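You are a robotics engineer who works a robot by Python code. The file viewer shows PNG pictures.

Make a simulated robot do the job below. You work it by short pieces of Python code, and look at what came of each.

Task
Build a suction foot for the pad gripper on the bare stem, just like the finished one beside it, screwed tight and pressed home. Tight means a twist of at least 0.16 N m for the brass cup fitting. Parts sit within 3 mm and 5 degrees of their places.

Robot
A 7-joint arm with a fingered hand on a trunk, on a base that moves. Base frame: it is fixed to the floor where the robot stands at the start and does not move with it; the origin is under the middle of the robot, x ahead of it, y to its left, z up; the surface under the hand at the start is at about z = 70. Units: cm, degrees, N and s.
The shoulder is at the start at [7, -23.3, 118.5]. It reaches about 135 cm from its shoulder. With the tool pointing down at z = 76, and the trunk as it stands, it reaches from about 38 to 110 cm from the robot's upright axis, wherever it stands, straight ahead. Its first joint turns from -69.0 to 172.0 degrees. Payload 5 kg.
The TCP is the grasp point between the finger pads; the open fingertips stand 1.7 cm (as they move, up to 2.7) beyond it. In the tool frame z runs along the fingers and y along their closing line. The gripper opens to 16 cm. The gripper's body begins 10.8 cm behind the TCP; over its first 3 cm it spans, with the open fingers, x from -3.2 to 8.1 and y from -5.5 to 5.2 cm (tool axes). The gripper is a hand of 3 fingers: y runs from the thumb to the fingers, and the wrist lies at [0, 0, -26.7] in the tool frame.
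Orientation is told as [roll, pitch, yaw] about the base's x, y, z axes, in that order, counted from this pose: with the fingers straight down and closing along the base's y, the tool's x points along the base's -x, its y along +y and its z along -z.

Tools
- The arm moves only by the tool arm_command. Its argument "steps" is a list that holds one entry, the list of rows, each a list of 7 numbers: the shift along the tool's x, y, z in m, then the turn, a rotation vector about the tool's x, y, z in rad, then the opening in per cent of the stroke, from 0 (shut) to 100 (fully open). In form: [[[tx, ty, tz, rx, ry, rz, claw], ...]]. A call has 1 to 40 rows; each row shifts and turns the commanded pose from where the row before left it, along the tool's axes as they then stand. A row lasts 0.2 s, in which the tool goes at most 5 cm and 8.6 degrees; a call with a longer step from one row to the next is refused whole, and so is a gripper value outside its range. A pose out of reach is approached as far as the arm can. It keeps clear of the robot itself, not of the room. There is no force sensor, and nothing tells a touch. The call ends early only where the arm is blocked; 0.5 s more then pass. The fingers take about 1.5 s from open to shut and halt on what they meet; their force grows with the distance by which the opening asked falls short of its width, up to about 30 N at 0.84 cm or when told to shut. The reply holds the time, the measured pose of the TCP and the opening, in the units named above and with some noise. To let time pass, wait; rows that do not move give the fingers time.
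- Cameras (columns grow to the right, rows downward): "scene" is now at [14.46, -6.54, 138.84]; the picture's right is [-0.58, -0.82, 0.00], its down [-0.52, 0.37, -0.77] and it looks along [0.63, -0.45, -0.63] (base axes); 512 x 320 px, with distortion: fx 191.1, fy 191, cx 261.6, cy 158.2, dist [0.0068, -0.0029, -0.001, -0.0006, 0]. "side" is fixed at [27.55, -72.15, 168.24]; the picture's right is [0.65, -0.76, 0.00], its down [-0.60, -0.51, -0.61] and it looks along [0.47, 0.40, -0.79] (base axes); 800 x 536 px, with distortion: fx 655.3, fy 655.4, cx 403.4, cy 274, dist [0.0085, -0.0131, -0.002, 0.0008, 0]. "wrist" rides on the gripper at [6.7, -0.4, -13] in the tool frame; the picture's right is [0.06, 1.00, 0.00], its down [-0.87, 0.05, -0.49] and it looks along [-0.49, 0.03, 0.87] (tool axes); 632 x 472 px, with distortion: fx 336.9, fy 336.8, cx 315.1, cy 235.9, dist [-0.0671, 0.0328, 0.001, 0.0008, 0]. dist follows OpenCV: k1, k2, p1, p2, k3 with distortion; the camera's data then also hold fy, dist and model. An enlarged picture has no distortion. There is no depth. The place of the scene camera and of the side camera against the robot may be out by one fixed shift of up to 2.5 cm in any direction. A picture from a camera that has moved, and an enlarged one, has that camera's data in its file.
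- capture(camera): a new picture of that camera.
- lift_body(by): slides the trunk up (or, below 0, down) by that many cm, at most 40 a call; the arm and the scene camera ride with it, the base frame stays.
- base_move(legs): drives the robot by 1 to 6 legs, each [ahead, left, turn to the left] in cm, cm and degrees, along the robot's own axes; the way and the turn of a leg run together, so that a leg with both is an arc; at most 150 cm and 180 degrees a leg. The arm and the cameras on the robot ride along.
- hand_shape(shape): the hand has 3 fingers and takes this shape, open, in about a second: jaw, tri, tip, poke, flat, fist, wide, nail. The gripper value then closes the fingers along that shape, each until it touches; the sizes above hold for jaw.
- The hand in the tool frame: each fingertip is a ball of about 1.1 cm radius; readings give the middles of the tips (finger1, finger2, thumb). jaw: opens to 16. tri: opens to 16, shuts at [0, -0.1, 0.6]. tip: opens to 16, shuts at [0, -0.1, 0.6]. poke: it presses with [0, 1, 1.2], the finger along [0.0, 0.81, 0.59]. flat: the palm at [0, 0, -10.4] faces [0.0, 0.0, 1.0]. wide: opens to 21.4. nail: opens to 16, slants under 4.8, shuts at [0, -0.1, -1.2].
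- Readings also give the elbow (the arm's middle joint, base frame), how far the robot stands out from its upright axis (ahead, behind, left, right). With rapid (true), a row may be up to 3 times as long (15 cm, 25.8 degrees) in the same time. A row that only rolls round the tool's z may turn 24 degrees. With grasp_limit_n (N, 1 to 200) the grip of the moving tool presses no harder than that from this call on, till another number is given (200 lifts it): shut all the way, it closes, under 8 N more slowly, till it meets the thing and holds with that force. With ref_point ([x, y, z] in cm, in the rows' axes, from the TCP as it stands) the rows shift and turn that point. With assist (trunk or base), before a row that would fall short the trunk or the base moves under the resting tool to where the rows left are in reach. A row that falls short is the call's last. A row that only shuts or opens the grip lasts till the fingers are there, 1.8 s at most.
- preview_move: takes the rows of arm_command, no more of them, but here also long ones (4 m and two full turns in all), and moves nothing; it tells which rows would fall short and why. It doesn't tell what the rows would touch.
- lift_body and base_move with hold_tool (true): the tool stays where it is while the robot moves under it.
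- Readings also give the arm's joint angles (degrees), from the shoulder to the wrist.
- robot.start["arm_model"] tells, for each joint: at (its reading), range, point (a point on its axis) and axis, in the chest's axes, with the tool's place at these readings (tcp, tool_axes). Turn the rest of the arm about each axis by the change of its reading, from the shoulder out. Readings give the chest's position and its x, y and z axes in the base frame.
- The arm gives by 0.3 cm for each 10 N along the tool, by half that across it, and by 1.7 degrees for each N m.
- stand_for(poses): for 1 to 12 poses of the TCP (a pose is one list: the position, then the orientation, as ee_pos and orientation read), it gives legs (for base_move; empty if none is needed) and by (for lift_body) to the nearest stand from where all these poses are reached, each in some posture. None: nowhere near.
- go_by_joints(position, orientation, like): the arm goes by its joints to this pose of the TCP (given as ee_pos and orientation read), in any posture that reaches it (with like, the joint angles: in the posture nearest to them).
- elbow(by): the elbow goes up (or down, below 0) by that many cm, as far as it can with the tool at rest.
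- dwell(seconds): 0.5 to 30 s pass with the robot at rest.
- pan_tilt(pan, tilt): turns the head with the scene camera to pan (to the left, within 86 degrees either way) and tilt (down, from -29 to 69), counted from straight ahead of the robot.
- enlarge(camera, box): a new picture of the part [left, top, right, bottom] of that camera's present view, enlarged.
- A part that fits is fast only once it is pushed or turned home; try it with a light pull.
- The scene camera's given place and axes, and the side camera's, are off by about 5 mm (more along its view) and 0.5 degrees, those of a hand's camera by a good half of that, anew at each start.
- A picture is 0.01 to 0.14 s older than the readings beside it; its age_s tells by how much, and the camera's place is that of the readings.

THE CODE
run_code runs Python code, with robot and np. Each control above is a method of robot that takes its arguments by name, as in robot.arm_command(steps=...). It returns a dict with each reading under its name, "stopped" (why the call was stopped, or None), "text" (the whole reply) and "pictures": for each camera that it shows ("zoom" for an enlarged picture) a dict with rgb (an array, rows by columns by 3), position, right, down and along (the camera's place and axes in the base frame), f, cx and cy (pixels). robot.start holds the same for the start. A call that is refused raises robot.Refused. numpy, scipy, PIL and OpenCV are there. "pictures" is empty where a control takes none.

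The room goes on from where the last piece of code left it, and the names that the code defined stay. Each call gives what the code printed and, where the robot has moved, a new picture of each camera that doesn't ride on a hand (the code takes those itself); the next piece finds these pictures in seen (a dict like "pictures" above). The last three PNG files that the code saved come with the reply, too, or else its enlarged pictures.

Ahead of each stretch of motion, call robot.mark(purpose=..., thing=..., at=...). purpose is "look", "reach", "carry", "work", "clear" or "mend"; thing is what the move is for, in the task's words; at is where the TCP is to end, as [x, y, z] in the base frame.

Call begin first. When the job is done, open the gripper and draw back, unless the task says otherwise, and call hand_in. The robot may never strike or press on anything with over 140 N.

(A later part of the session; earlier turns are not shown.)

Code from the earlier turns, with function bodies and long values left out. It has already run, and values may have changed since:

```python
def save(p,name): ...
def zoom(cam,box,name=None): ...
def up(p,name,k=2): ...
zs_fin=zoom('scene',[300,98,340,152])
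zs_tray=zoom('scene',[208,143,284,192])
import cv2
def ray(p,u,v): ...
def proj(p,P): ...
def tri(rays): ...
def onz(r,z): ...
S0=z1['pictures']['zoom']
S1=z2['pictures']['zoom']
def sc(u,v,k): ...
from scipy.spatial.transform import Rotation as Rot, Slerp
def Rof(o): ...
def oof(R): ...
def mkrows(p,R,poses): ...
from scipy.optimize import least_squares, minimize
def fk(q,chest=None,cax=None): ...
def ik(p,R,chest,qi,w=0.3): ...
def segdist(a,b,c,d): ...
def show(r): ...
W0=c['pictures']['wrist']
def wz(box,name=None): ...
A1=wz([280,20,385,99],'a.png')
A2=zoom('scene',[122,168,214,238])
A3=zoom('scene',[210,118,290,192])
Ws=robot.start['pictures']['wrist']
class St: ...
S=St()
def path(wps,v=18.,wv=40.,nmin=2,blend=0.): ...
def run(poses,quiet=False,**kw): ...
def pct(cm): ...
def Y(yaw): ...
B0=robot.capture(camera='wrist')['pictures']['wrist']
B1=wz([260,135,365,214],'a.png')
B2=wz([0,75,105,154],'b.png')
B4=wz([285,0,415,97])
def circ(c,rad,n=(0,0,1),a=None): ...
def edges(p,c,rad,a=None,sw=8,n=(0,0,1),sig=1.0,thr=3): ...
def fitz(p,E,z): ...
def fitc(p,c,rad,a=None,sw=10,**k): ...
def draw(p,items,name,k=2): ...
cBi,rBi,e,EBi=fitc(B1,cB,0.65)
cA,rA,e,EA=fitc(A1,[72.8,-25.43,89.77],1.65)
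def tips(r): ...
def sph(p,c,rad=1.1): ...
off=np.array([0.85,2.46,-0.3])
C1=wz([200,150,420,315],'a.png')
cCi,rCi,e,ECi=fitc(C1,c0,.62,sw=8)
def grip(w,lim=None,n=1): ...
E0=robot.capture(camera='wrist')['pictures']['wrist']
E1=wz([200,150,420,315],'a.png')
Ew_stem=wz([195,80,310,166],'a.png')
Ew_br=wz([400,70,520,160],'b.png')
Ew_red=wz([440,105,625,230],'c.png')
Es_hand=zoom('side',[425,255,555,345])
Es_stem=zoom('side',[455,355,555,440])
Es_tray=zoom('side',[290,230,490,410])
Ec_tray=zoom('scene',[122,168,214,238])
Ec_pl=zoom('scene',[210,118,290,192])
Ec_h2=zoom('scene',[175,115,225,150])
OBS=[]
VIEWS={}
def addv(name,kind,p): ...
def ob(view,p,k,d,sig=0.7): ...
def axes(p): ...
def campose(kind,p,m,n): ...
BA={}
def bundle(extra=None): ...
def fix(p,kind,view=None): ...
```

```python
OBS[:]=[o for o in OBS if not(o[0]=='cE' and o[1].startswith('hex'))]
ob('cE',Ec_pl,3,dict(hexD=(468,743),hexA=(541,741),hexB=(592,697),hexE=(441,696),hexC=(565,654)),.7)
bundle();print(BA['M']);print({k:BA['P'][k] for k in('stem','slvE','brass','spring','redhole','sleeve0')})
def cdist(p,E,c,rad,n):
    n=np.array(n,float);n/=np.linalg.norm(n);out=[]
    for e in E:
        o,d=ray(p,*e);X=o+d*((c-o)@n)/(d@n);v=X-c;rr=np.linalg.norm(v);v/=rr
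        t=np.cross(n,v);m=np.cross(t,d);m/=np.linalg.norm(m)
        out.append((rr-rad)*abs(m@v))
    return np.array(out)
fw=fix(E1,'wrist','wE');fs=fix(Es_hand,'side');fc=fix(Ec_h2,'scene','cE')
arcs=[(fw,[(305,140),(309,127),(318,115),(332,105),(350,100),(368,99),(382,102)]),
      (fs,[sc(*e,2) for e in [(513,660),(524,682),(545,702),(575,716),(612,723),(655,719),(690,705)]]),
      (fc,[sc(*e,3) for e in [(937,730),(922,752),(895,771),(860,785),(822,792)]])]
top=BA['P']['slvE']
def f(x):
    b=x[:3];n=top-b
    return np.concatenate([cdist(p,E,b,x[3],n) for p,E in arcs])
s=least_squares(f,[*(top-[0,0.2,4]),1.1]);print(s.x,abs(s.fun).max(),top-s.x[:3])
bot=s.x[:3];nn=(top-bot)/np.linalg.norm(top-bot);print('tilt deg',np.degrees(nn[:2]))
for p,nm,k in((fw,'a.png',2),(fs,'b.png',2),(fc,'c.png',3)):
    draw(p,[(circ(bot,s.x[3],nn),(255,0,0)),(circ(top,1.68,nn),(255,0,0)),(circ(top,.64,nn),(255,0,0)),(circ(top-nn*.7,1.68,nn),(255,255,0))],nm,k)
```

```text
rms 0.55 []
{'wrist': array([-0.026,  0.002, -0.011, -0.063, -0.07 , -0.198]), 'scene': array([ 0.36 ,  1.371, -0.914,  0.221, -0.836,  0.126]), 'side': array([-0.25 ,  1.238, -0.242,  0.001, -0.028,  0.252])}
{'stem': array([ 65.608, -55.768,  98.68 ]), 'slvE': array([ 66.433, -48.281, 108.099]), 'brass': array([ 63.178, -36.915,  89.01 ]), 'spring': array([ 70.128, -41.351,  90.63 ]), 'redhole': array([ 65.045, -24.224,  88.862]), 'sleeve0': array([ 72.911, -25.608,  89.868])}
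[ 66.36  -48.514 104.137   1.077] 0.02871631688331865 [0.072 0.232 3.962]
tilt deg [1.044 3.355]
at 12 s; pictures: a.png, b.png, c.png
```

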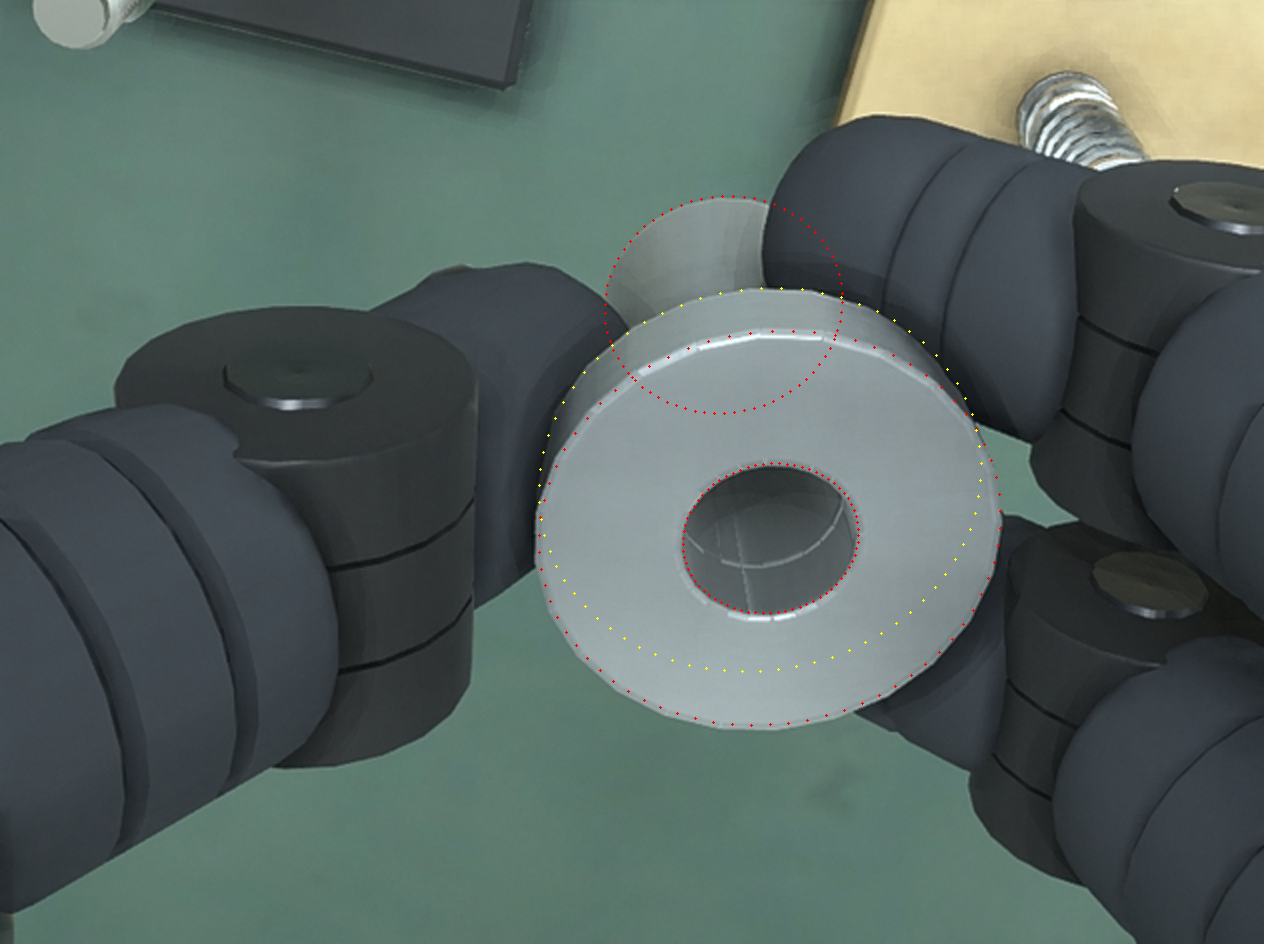

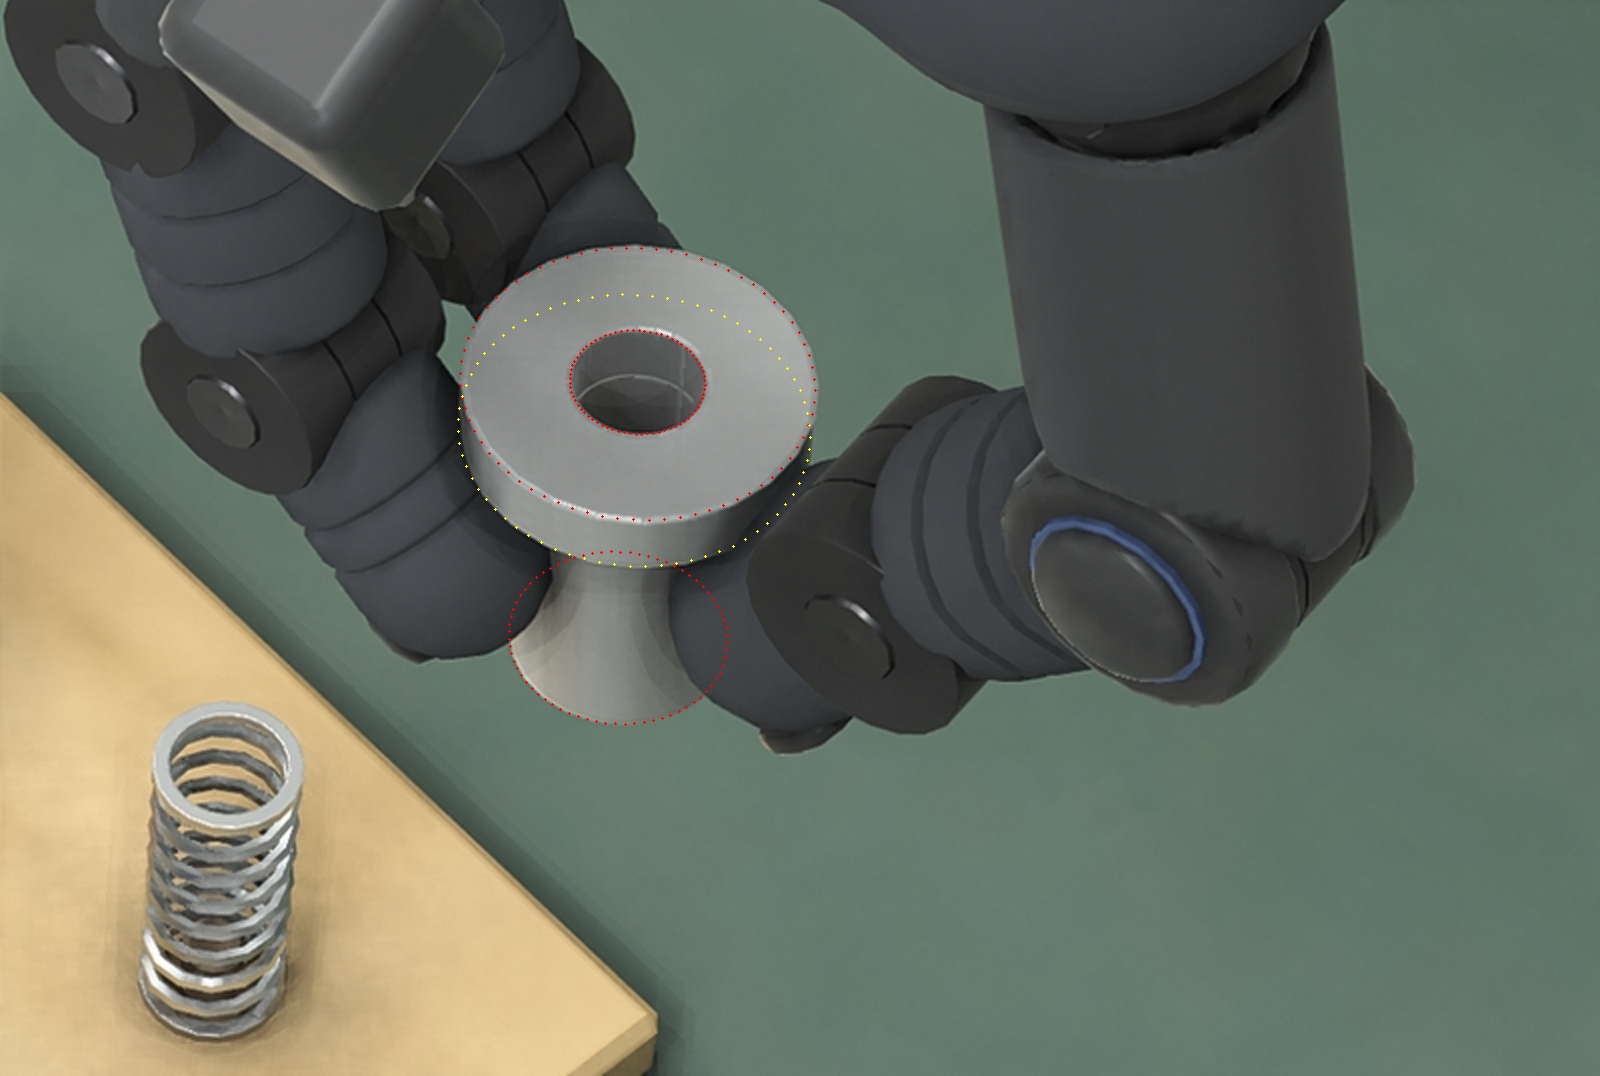

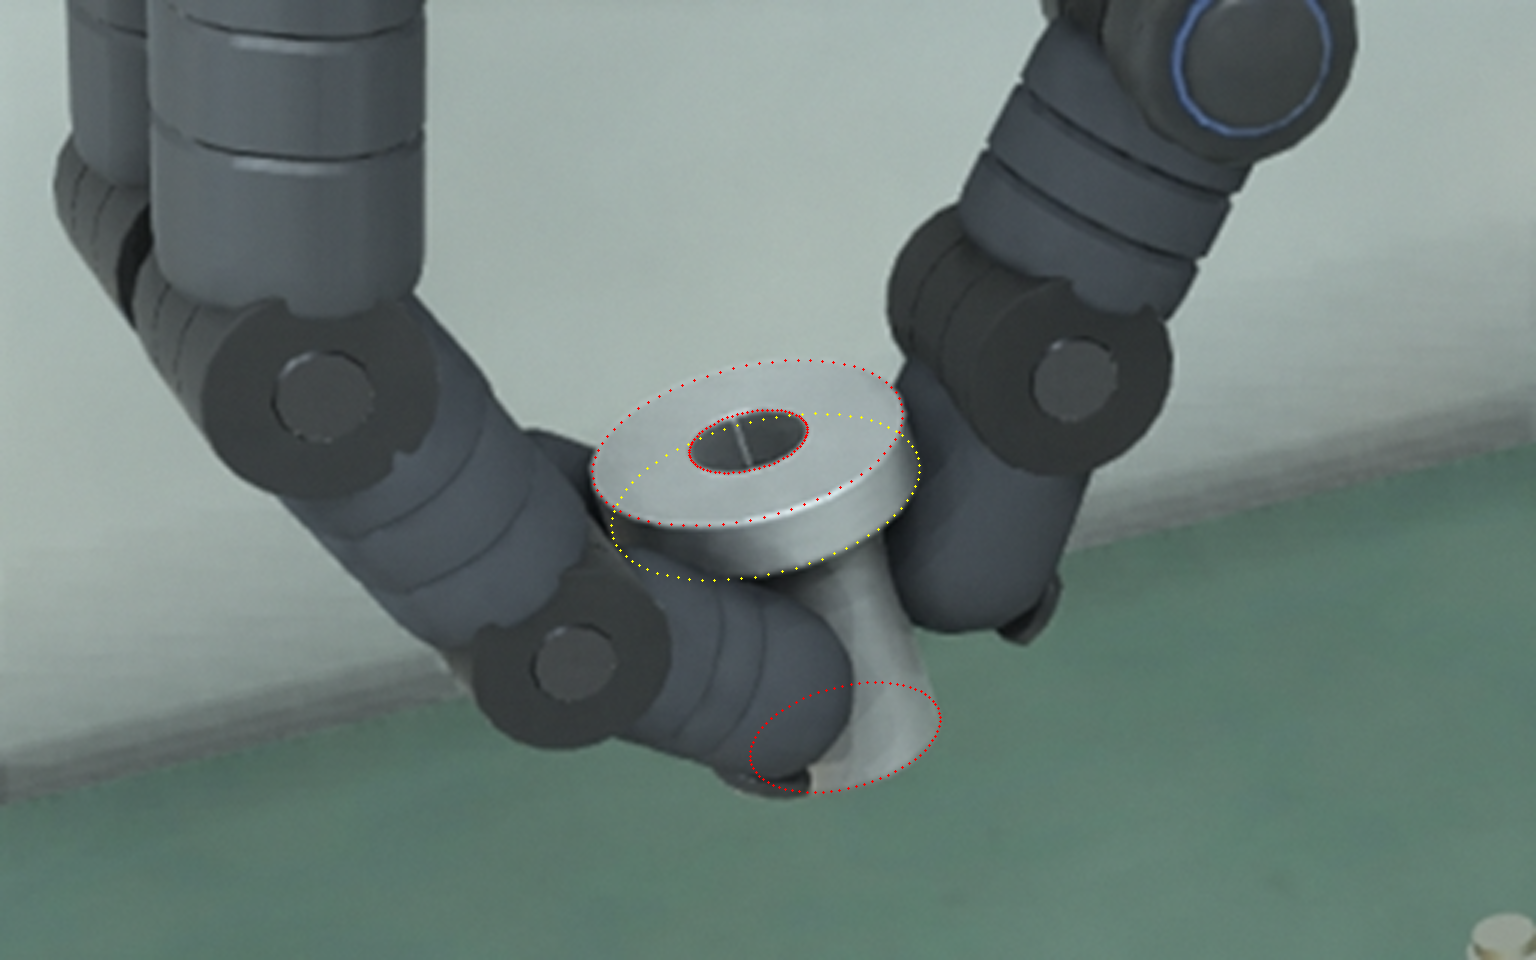

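```python
def align(n):
    n=np.array(n)/np.linalg.norm(n);ax=np.cross(n,[0,0,1.]);s=np.linalg.norm(ax)
    return Rot.from_rotvec(ax/max(s,1e-9)*np.arcsin(s)).as_matrix()
STEM=BA['P']['stem'].copy()
bot_t=S.R.T@(bot-S.p);n_t=S.R.T@nn
Rg=align(nn)@S.R
tgt=STEM+[0,0,0.7]-Rg@bot_t
print(tgt,oof(Rg))
robot.mark(purpose='carry',thing='grey flanged sleeve',at=list(map(float,tgt)))
r=run(path([(tgt+[0,0.3,2.5],Rg,None),(tgt,Rg,None)],v=9,blend=2.5))
def snap(P,half=(4,4,4)):
    out={}
    for cam,h in zip(('wrist','side','scene'),half):
        full=robot.capture(camera=cam)['pictures'][cam];f=fix(full,cam);uv=proj(f,P)[0]
        D=np.linalg.norm(P-f['position']);H,Wd=full['rgb'].shape[:2]
        hh=max(full['f']*h/D,H/12.);ww=hh*Wd/H
        uv=np.clip(uv,[ww,hh],[Wd-ww,H-hh])
        z=zoom(cam,[int(uv[0]-ww),int(uv[1]-hh),int(uv[0]+ww),int(uv[1]+hh)])
        out[cam]=z;out[cam+'_full']=full
    return out
F=snap(STEM+[0,0,2],(3.2,4,4))
bp=S.p+S.R@bot_t;npd=S.R@n_t
for cam,nm,k in(('wrist','a.png',2),('side','b.png',2),('scene','c.png',3)):
    draw(fix(F[cam],cam),[(circ(bp,1.08,npd),(255,0,0)),(circ(bp+3.97*npd,.64,npd),(255,0,0)),(circ(STEM,.42),(0,255,255)),(circ(BA['P']['bolt1'],.3),(0,255,255))],nm,k)
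```

```text
[ 65.195 -56.421 102.203] [ 3.358 -1.044 -0.031]
{'t': 14.3, 'stopped': None, 'ee_pos': [65.09, -56.53, 102.28], 'orientation': [3.2, -1.0, -0.2], 'width': 1.14, 'fingertips': [[1.53, 1.41, 0.63], [-1.49, 1.51, 0.54], [0.05, -1.54, 0.42]], 'joint angles': [135.3, 45.8, -125.1, 120.5, -71.0, 25.6, 70.3]}
cmd [ 65.2  -56.42 102.2 ] [ 3.4 -1.  -0. ] err [-0.11 -0.11  0.08] pics []
at 14 s; pictures: scene, side, a.png, b.png, c.png
```

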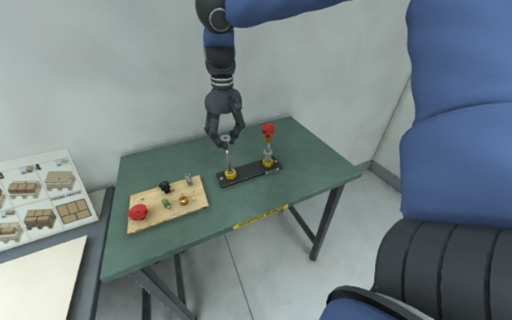

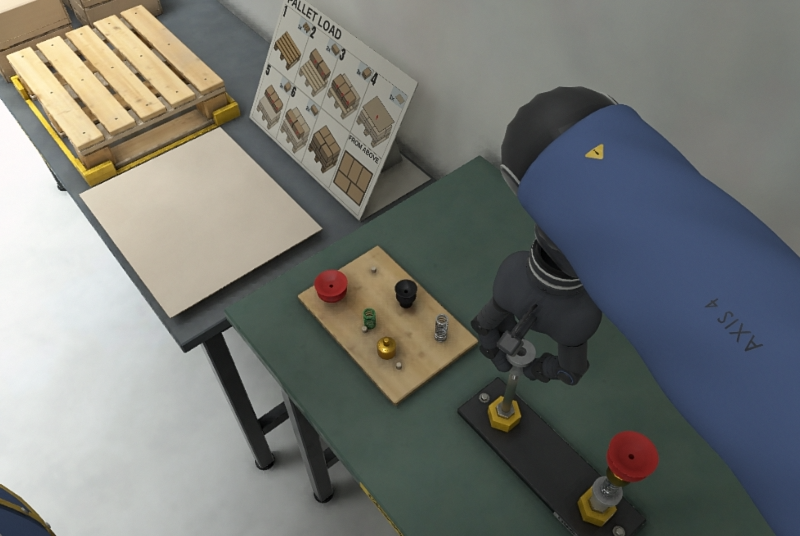

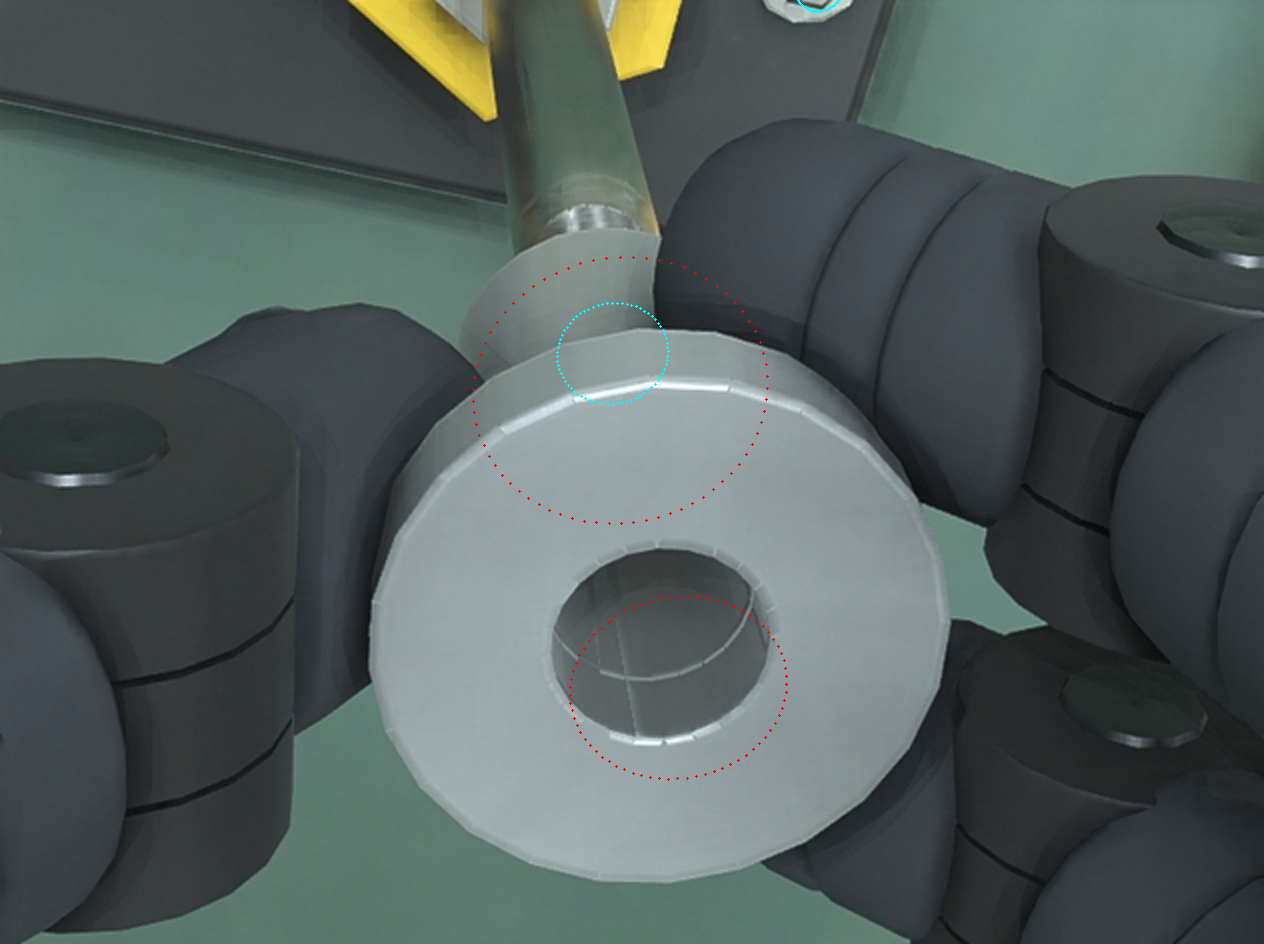

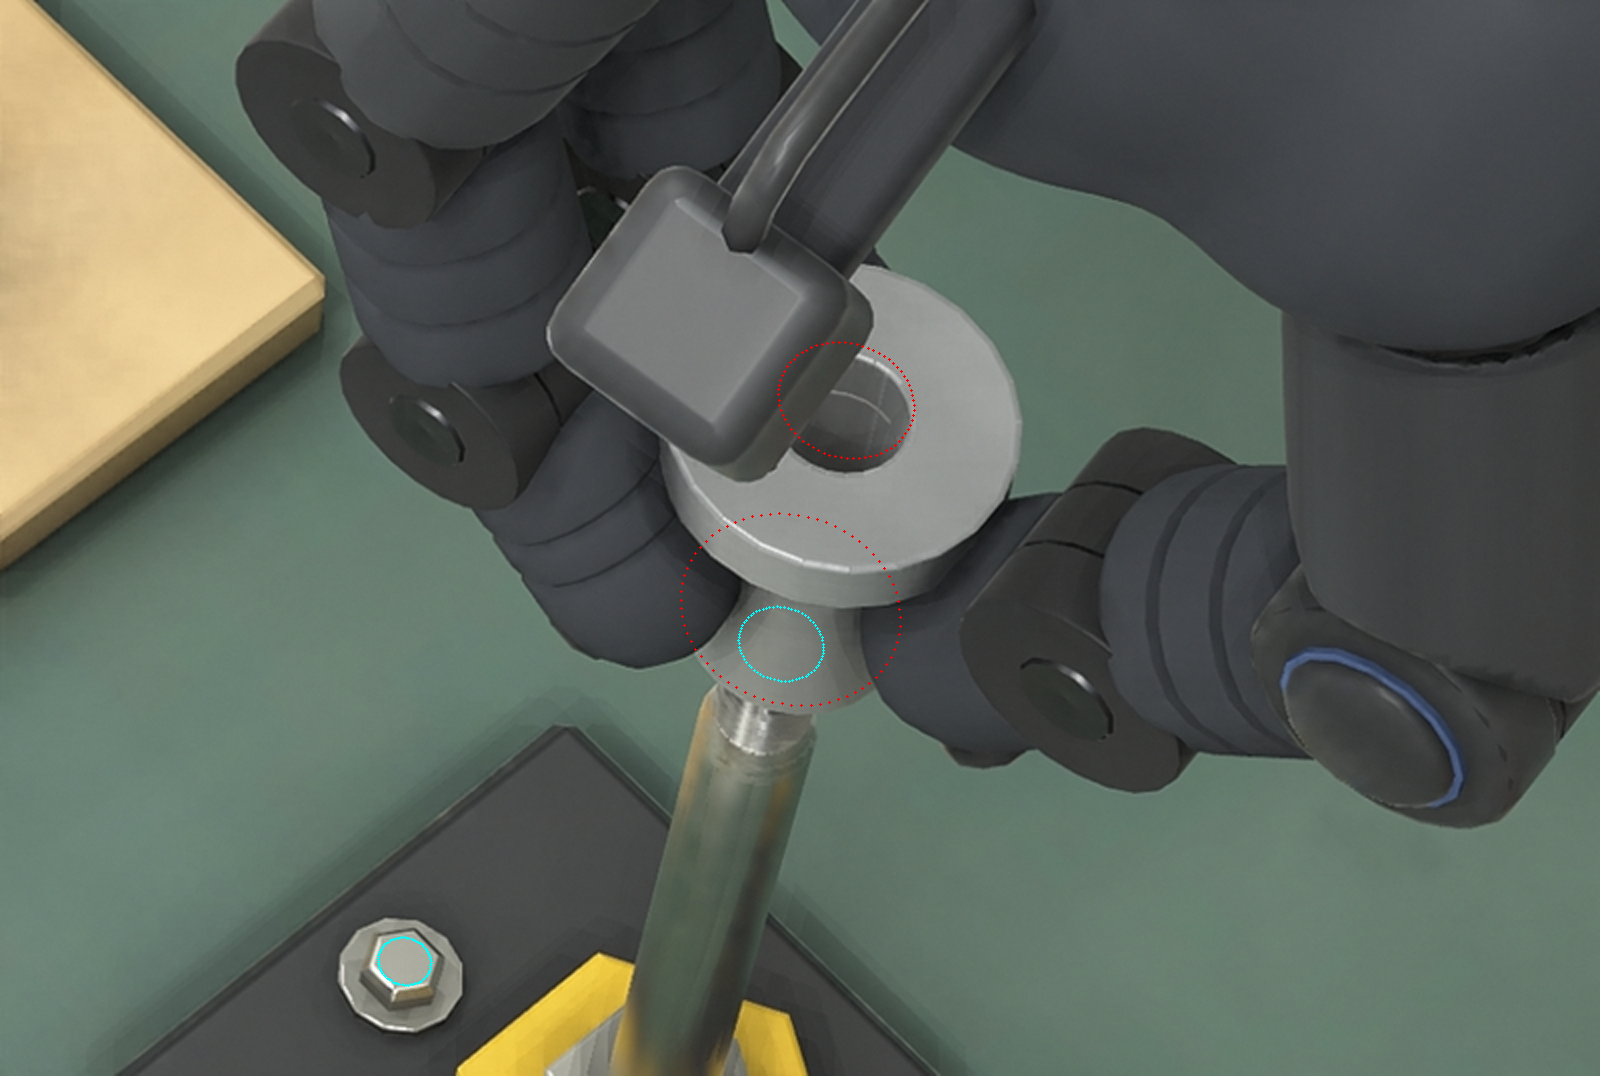

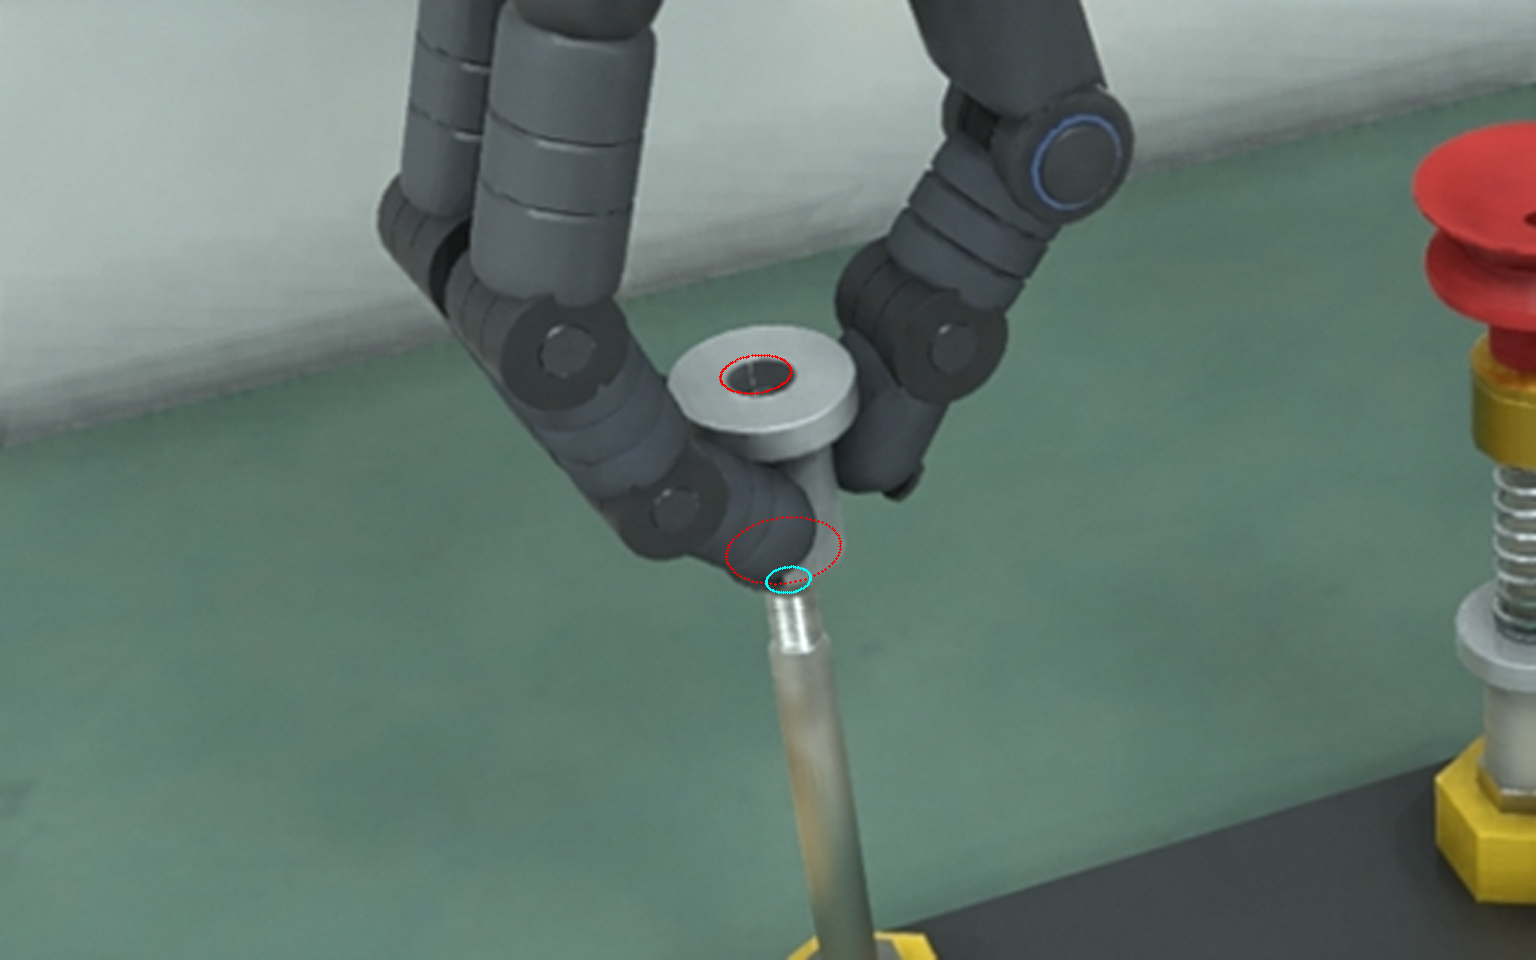

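```python
def refine(p,kind,obs,sig=(.1,.1)):
    """obs: list of (picture, uv, P3d, sigma_px) all from the same instant -> noise vector"""
    def mk(q,n):
        o,A=campose(kind,q,BA['M'][kind],n);g=dict(q);g.update(position=o,right=A[:,0],down=A[:,1],along=A[:,2]);return g
    def f(n):
        return np.r_[np.concatenate([(proj(mk(q,n),P)[0]-uv)/s for q,uv,P,s in obs]),n[:3]/sig[0],n[3:]/sig[1]]
    s=least_squares(f,np.zeros(6),loss='soft_l1',f_scale=2)
    print(kind,'pose noise',s.x.round(2),'res',abs(s.fun[:-6]).max().round(1))
    return lambda q:mk(q,s.x)
def match(ref,uv,cur,uv0,h=12,sw=10):
    g=lambda p:cv2.GaussianBlur(p['rgb'].astype(np.float32),(0,0),.8)
    T=cv2.getRectSubPix(g(ref),(2*h+1,2*h+1),tuple(map(float,uv)));I=cv2.getRectSubPix(g(cur),(2*(h+sw)+1,)*2,tuple(map(float,uv0)))
    M=cv2.matchTemplate(I,T,cv2.TM_CCOEFF_NORMED);j,i=np.unravel_index(M.argmax(),M.shape)
    if not(0<i<2*sw and 0<j<2*sw): return None,0
    dx=(M[j,i-1]-M[j,i+1])/(2*(M[j,i-1]-2*M[j,i]+M[j,i+1]));dy=(M[j-1,i]-M[j+1,i])/(2*(M[j-1,i]-2*M[j,i]+M[j+1,i]))
    return np.array(uv0)+[i-sw+dx,j-sw+dy],M.max()
REF_pl=fix(Ec_pl,'scene','cE');REF_tr=fix(Ec_tray,'scene','cE')
def scenefix():
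    obs=[]
    for ref,box,ks in((REF_pl,[210,118,290,192],('bolt1','bolt2','hexA','finhole')),(REF_tr,[122,168,214,238],('peg1','peg2','blackhole','green'))):
        cur=zoom('scene',box)
        for k in ks:
            P=BA['P'][k];uv,q=match(ref,proj(ref,P)[0],cur,proj(fix(cur,'scene'),P)[0],h=(22 if k=='finhole' else 11))
            if q>.93: obs.append((cur,uv,P,.2))
    print(len(obs),'matches');return refine(None,'scene',obs)
fcF=scenefix()
Fw2=wz([255,85,395,190],'a.png')
```

```text
8 matches
scene pose noise [ 0.01 -0.03 -0.01  0.04 -0.    0.01] res 0.9
at 14 s; pictures: a.png
```

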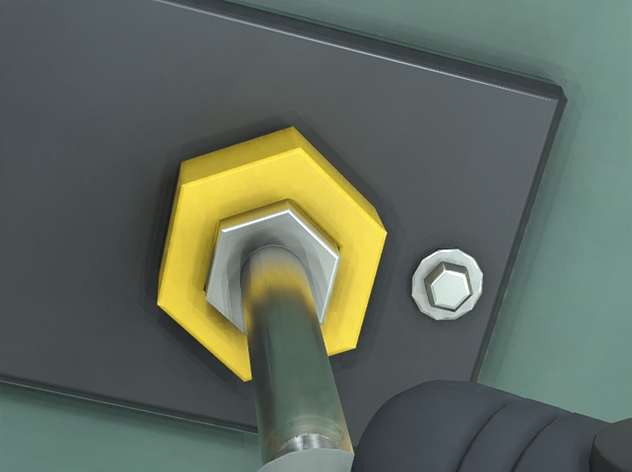

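```python
addv('wF','wrist',Fw2);addv('cF','scene',F['scene'])
ob('wF',Fw2,1,dict(bolt1=(450,288),hexA=(300,148),hexB=(181,184),hexC=(157,305),hexD=(387,232),hexE=(356,349),hexF=(249,382)),1.2)
ob('wF',F['wrist'],2,dict(slvF=(661,643),k2F=(85,437)),1)
ob('wF',F['wrist_full'],1,dict(k1F=sc(832,372,2),k3F=sc(1011,467,2)),1)
ob('side',F['side'],2,dict(slvF=(843,413),k1F=(425,428),k2F=(1064,699),k3F=(335,137)),1.2)
ob('cF',F['scene'],3,dict(slvF=(762,377),k1F=(675,509),k2F=(953,349),k3F=(567,351)),.6)
g=fcF(F['scene'])
ob('cF',F['scene'],1,{k:proj(g,BA['P'][k])[0] for k in('bolt1','bolt2','finhole','peg2')},.3)
bundle();print(BA['M'],BA['N']['wF'],BA['N']['wE'])
STEM=BA['P']['stem'].copy();top=BA['P']['slvF'];print(STEM,top)
fw=fix(F['wrist'],'wrist','wF');fs=fix(F['side'],'side');fc=fix(F['scene'],'scene','cF')
arcs=[(fw,[sc(*e,2) for e in [(461,335),(468,300),(487,272),(522,249),(560,234),(600,228),(640,231)]]),
      (fs,[sc(*e,2) for e in [(700,660),(722,688),(755,706),(795,713),(835,708),(865,695)]]),
      (fc,[sc(*e,3) for e in [(845,552),(836,567),(820,578)]])]
def f(x):
    b=x[:3];n=top-b
    return np.r_[np.concatenate([cdist(p,E,b,1.08,n) for p,E in arcs]),np.linalg.norm(n)-3.97]
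s=least_squares(f,top-[0,0,4]);print(s.x,abs(s.fun).max(),'bot-stem',s.x-STEM,'top-stem',top-STEM)
```

```text
rms 0.56 [('wF', 'hexF', array([-2.9, -0.5]))]
{'wrist': array([-0.031, -0.008,  0.01 , -0.049, -0.131, -0.071]), 'scene': array([ 0.254,  1.455, -0.869,  0.201, -0.742,  0.193]), 'side': array([-0.451,  1.252, -0.15 ,  0.   ,  0.06 ,  0.331])} [ 0.089  0.025 -0.008  0.029  0.007 -0.043] [-0.079 -0.005 -0.    -0.012  0.003  0.028]
[ 65.534 -55.822  98.633] [ 65.409 -55.884 103.274]
[ 65.491 -55.902  99.294] 0.039010916549154555 bot-stem [-0.043 -0.08   0.66 ] top-stem [-0.126 -0.061  4.641]
at 14 s; pictures: none, as the robot has not moved
```

```python
fsS=fix(Es_stem,'side')
print('nut',tri([ray(fsS,*sc(722,750,2)),ray(fix(Fw2,'wrist','wF'),288,208)]))
def zaxis(p,uv,rad=0,c=None):
    """height at which the ray passes the near side of a vertical cylinder on the stem axis"""
    c=STEM if c is None else c
    o,d=ray(p,*uv);h=d[:2]/np.linalg.norm(d[:2]);t=((c[:2]-o[:2])@h-rad)/np.linalg.norm(d[:2]);return (o+d*t)[2]
print('thread end',zaxis(fsS,sc(917,311,2),.5),'thread start',zaxis(fsS,sc(930,241,2),.48),'foot',zaxis(fsS,sc(800,731,2),.6))
bot=s.x.copy();nn=(top-bot);nn[:2]*=.6;nn/=np.linalg.norm(nn)
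bot_t=S.R.T@(bot-S.p);Rg=align(nn)@S.R
def at(b): return np.array(b)-Rg@bot_t
ax=STEM+[0.015,0,0]
robot.mark(purpose='carry',thing='grey flanged sleeve',at=list(map(float,at(ax+[0,0,-2.0]))))
r=run(path([(at(ax+[0,0,.3]),Rg,None),(at(ax+[0,0,-2.0]),Rg,None)],v=2.5,wv=5))
G=snap(STEM+[0,0,0],(3.2,4,4))
G1=wz([200,150,420,315],'a.png');up(G['scene'],'b.png',2)
```

```text
nut (array([ 64.27 , -55.632,  88.42 ]), [0.013, 0.013])
thread end 97.25951011233194 thread start 98.5639647782015 foot 88.34942195434958
{'t': 16.2, 'stopped': None, 'ee_pos': [65.26, -56.3, 99.51], 'orientation': [3.6, -0.4, -0.2], 'width': 1.14, 'fingertips': [[1.53, 1.41, 0.63], [-1.49, 1.51, 0.54], [0.05, -1.54, 0.42]], 'joint angles': [133.0, 45.9, -125.8, 120.7, -69.3, 23.6, 70.6]}
cmd [ 65.29 -56.35  99.55] [ 3.5 -0.3 -0. ] err [-0.03  0.05 -0.04] pics []
at 16 s; pictures: scene, side, a.png, b.png
```

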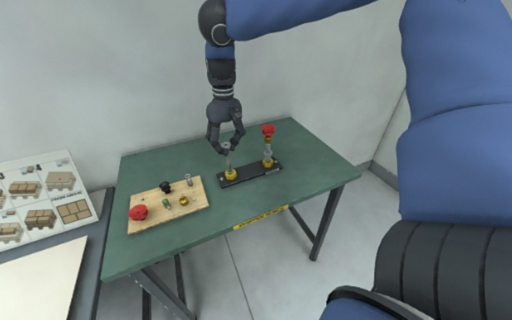

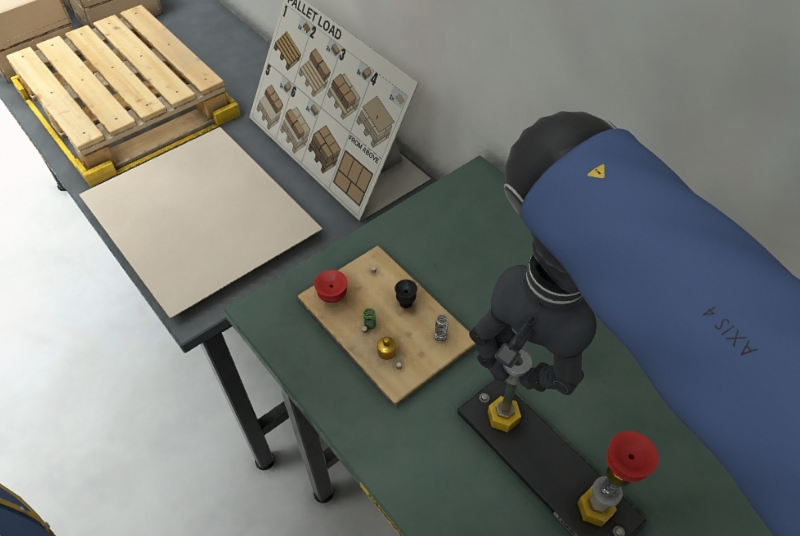

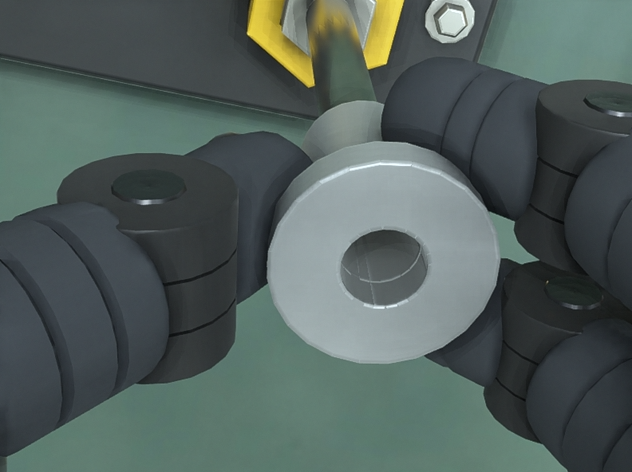

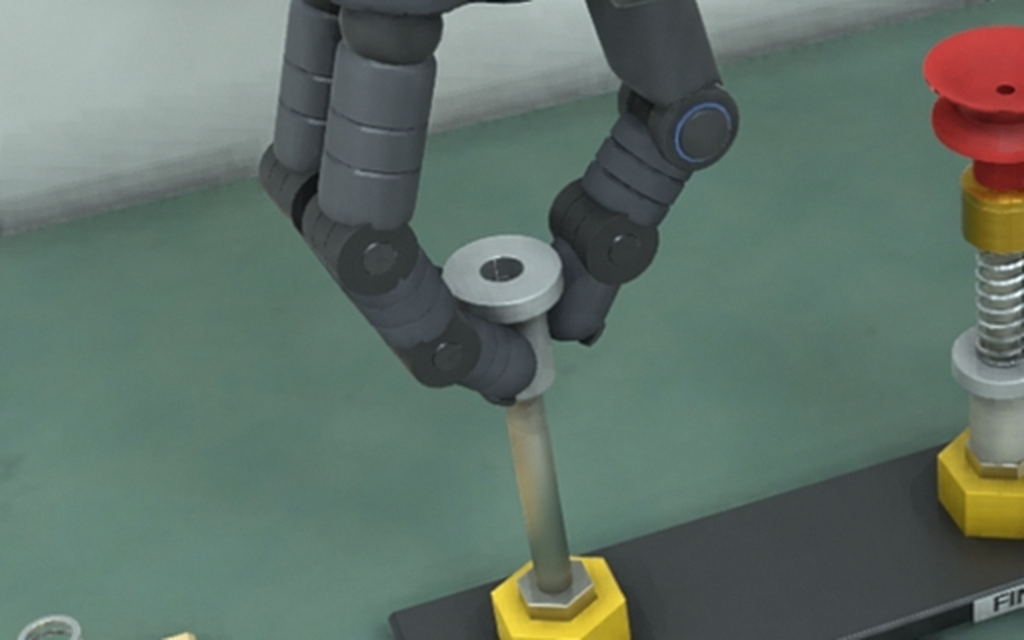

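```python
# grip centre in the wrist camera's frame, from the held sleeve
fwF=fix(F['wrist'],'wrist','wF');AF=axes(fwF)
GC_cam=AF.T@((bot+(top-bot)*2.35/3.97)-fwF['position']);print('grip centre cam',GC_cam)
end=at([ax[0],ax[1],88.42])
robot.mark(purpose='carry',thing='grey flanged sleeve',at=list(map(float,end)))
r=run(path([(end,Rg,None)],v=6))
H=snap(np.r_[STEM[:2],91],(4,4,4));up(H['scene'],'a.png',2)
robot.mark(purpose='clear',thing='grey flanged sleeve',at=list(map(float,end+[0,0,11])))
r=grip(pct(4.6))
SPR=BA['P']['spring'].copy();print(SPR)
hov=np.r_[SPR[:2]-[.36,.6],95.0]
robot.mark(purpose='reach',thing='silver spring',at=list(map(float,hov)))
r=run(path([(end+[0,0,5],Rg,None),(end+[0,0,12.5],Y(0),None),([68.3,-46.5,102.5],Y(0),pct(4)),(hov+[0,0,2.5],None,pct(3.6)),(hov,None,None)],v=16,blend=3.5))
I=snap(SPR-[0,0,2],(3.5,4,4));up(I['wrist'],'b.png',2);up(I['scene'],'c.png',2)
```

```text
grip centre cam [ 0.674 -0.488 15.246]
{'t': 18.3, 'stopped': None, 'ee_pos': [65.16, -56.49, 91.36], 'orientation': [3.6, -0.4, -0.2], 'width': 1.14, 'fingertips': [[1.53, 1.41, 0.63], [-1.49, 1.51, 0.54], [0.05, -1.54, 0.42]], 'joint angles': [124.3, 47.2, -124.5, 121.6, -67.8, 15.5, 70.9]}
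cmd [ 65.29 -56.35  91.33] [ 3.5 -0.3 -0. ] err [-0.13 -0.14  0.03] pics []
{'t': 19.7, 'stopped': None, 'ee_pos': [65.17, -56.49, 91.36], 'orientation': [3.6, -0.4, -0.2], 'width': 4.6, 'fingertips': [[1.53, 3.3, 0.57], [-1.5, 3.28, 0.59], [0.0, -3.52, 0.4]], 'joint angles': [124.3, 47.3, -124.6, 121.6, -67.8, 15.4, 70.9]}
cmd [ 65.29 -56.35  91.33] [ 3.5 -0.3 -0. ] err [-0.12 -0.14  0.03] pics []
[ 70.089 -41.389  90.568]
{'t': 23.0, 'stopped': None, 'ee_pos': [69.51, -42.06, 95.11], 'orientation': [0.2, -0.1, -0.4], 'width': 3.66, 'fingertips': [[1.53, 2.77, 0.59], [-1.5, 2.98, 0.59], [-0.02, -3.03, 0.57]], 'joint angles': [123.7, 29.4, -120.3, 113.8, -66.9, 21.4, 81.1]}
cmd [ 69.73 -41.99  95.  ] [0. 0. 0.] err [-0.22 -0.07  0.11] pics []
at 23 s; pictures: scene, side, a.png, b.png, c.png
```

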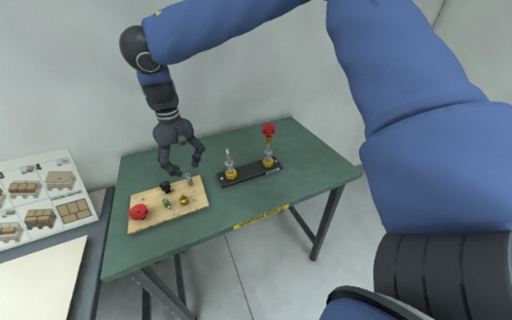

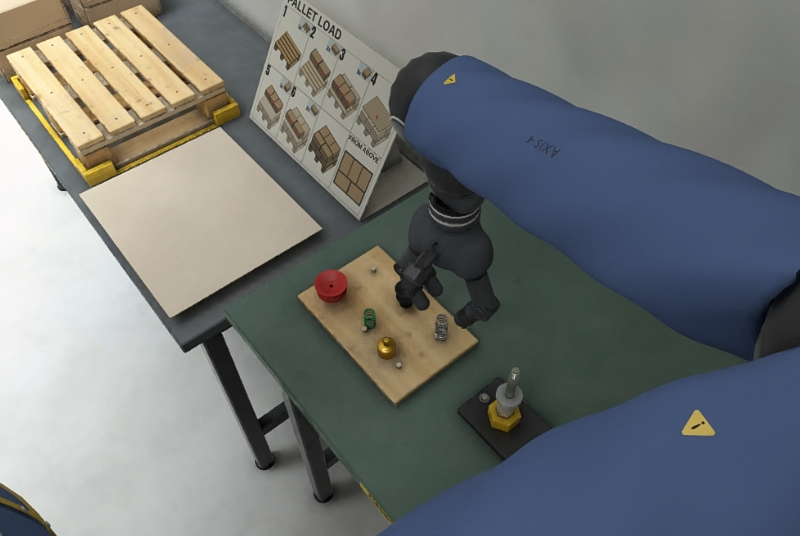

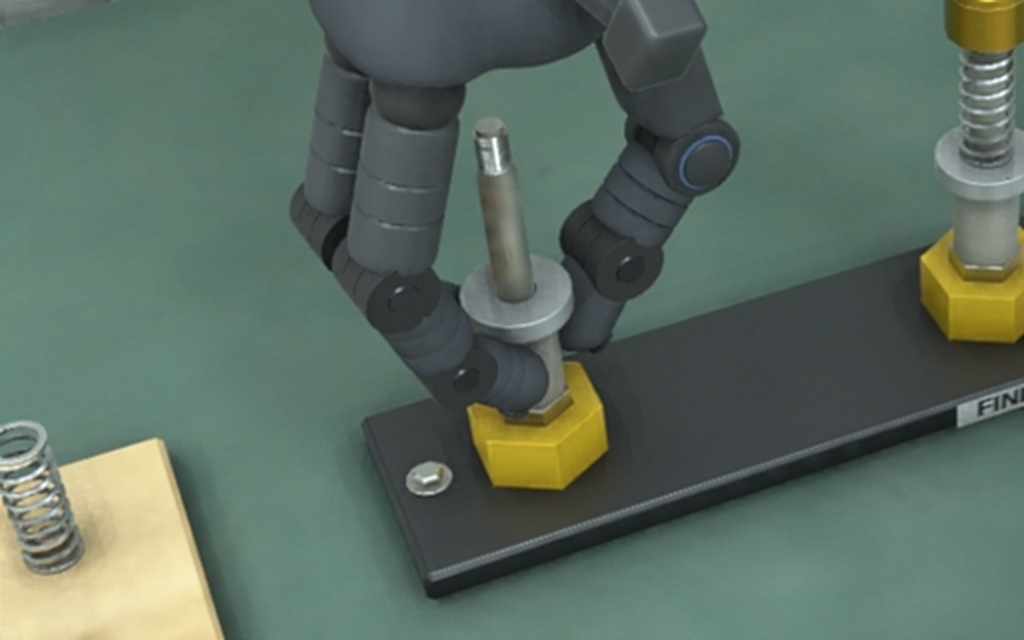

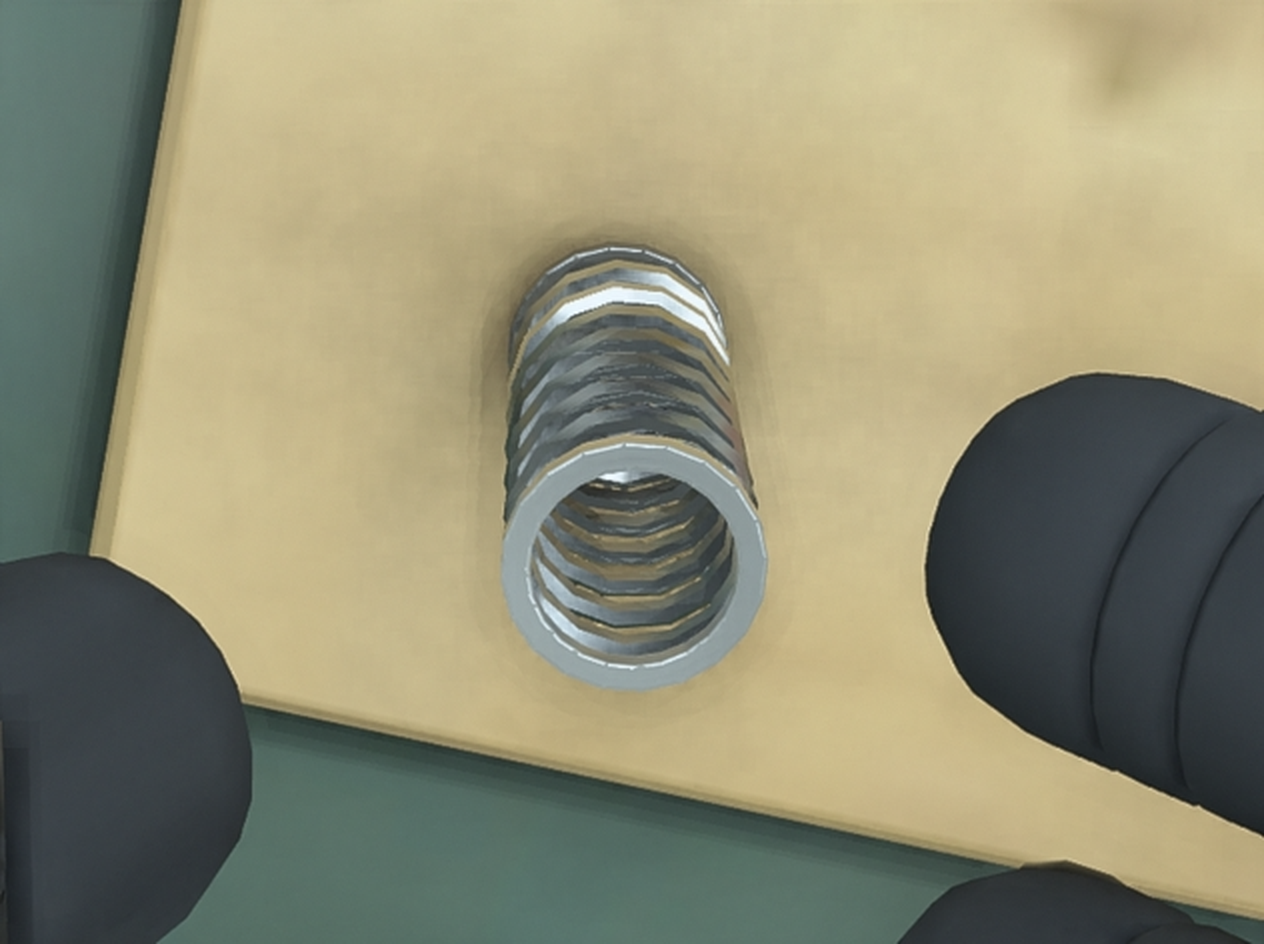

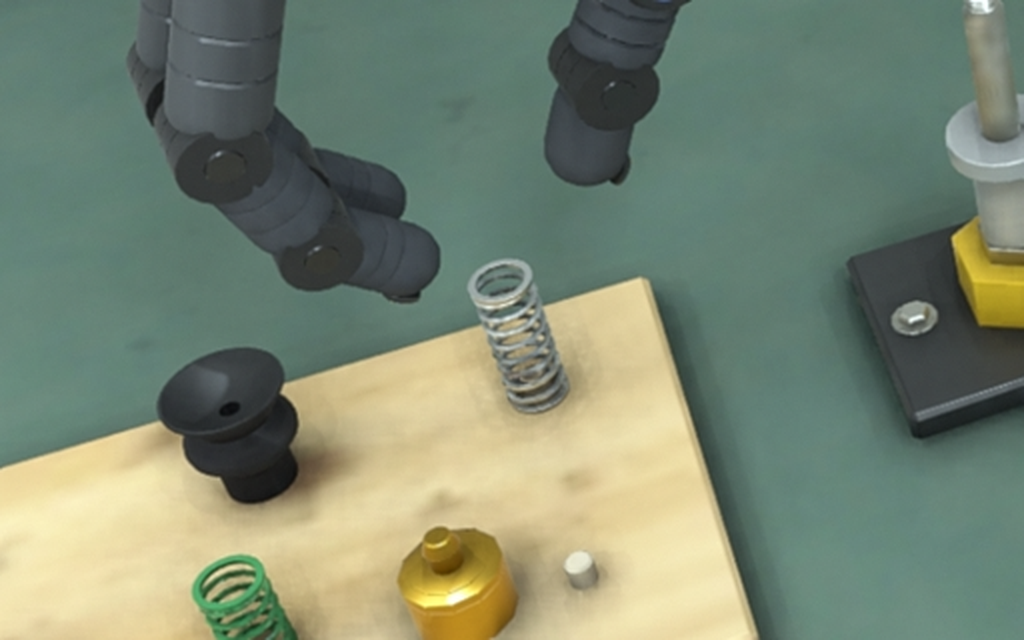

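```python
fwI=fix(I['wrist'],'wrist')
c0=onz(ray(fwI,*sc(635,567,2)),SPR[2])
cS,rS,e,E=fitc(fwI,c0,.88,a=np.arange(-110,111,5),sw=6);print(cS,rS,e)
cSi,rSi,e,Ei=fitc(fwI,c0,.68,sw=5);print(cSi,rSi,e)
def gripc(fw): return fw['position']+axes(fw)@GC_cam
g=gripc(fwI);print('grip centre',g,'delta',cS-g,'g-cmd',g-S.p)
b0=onz(ray(fwI,*sc(615,340,2)),85.8);print(b0)
draw(fwI,[(E,(255,0,0)),(circ(np.r_[cS[:2],85.82],rS),(255,0,0))],'a.png')
```

```text
[ 69.993 -41.489  90.568] 0.9004630019457115 0.0031624304076561804
[ 69.993 -41.489  90.568] 0.6992492483174411 0.003396103333628775
grip centre [ 69.923 -41.421  94.395] delta [ 0.07  -0.068 -3.827] g-cmd [ 0.194  0.568 -0.605]
[ 69.921 -41.505  85.8  ]
at 23 s; pictures: a.png
```

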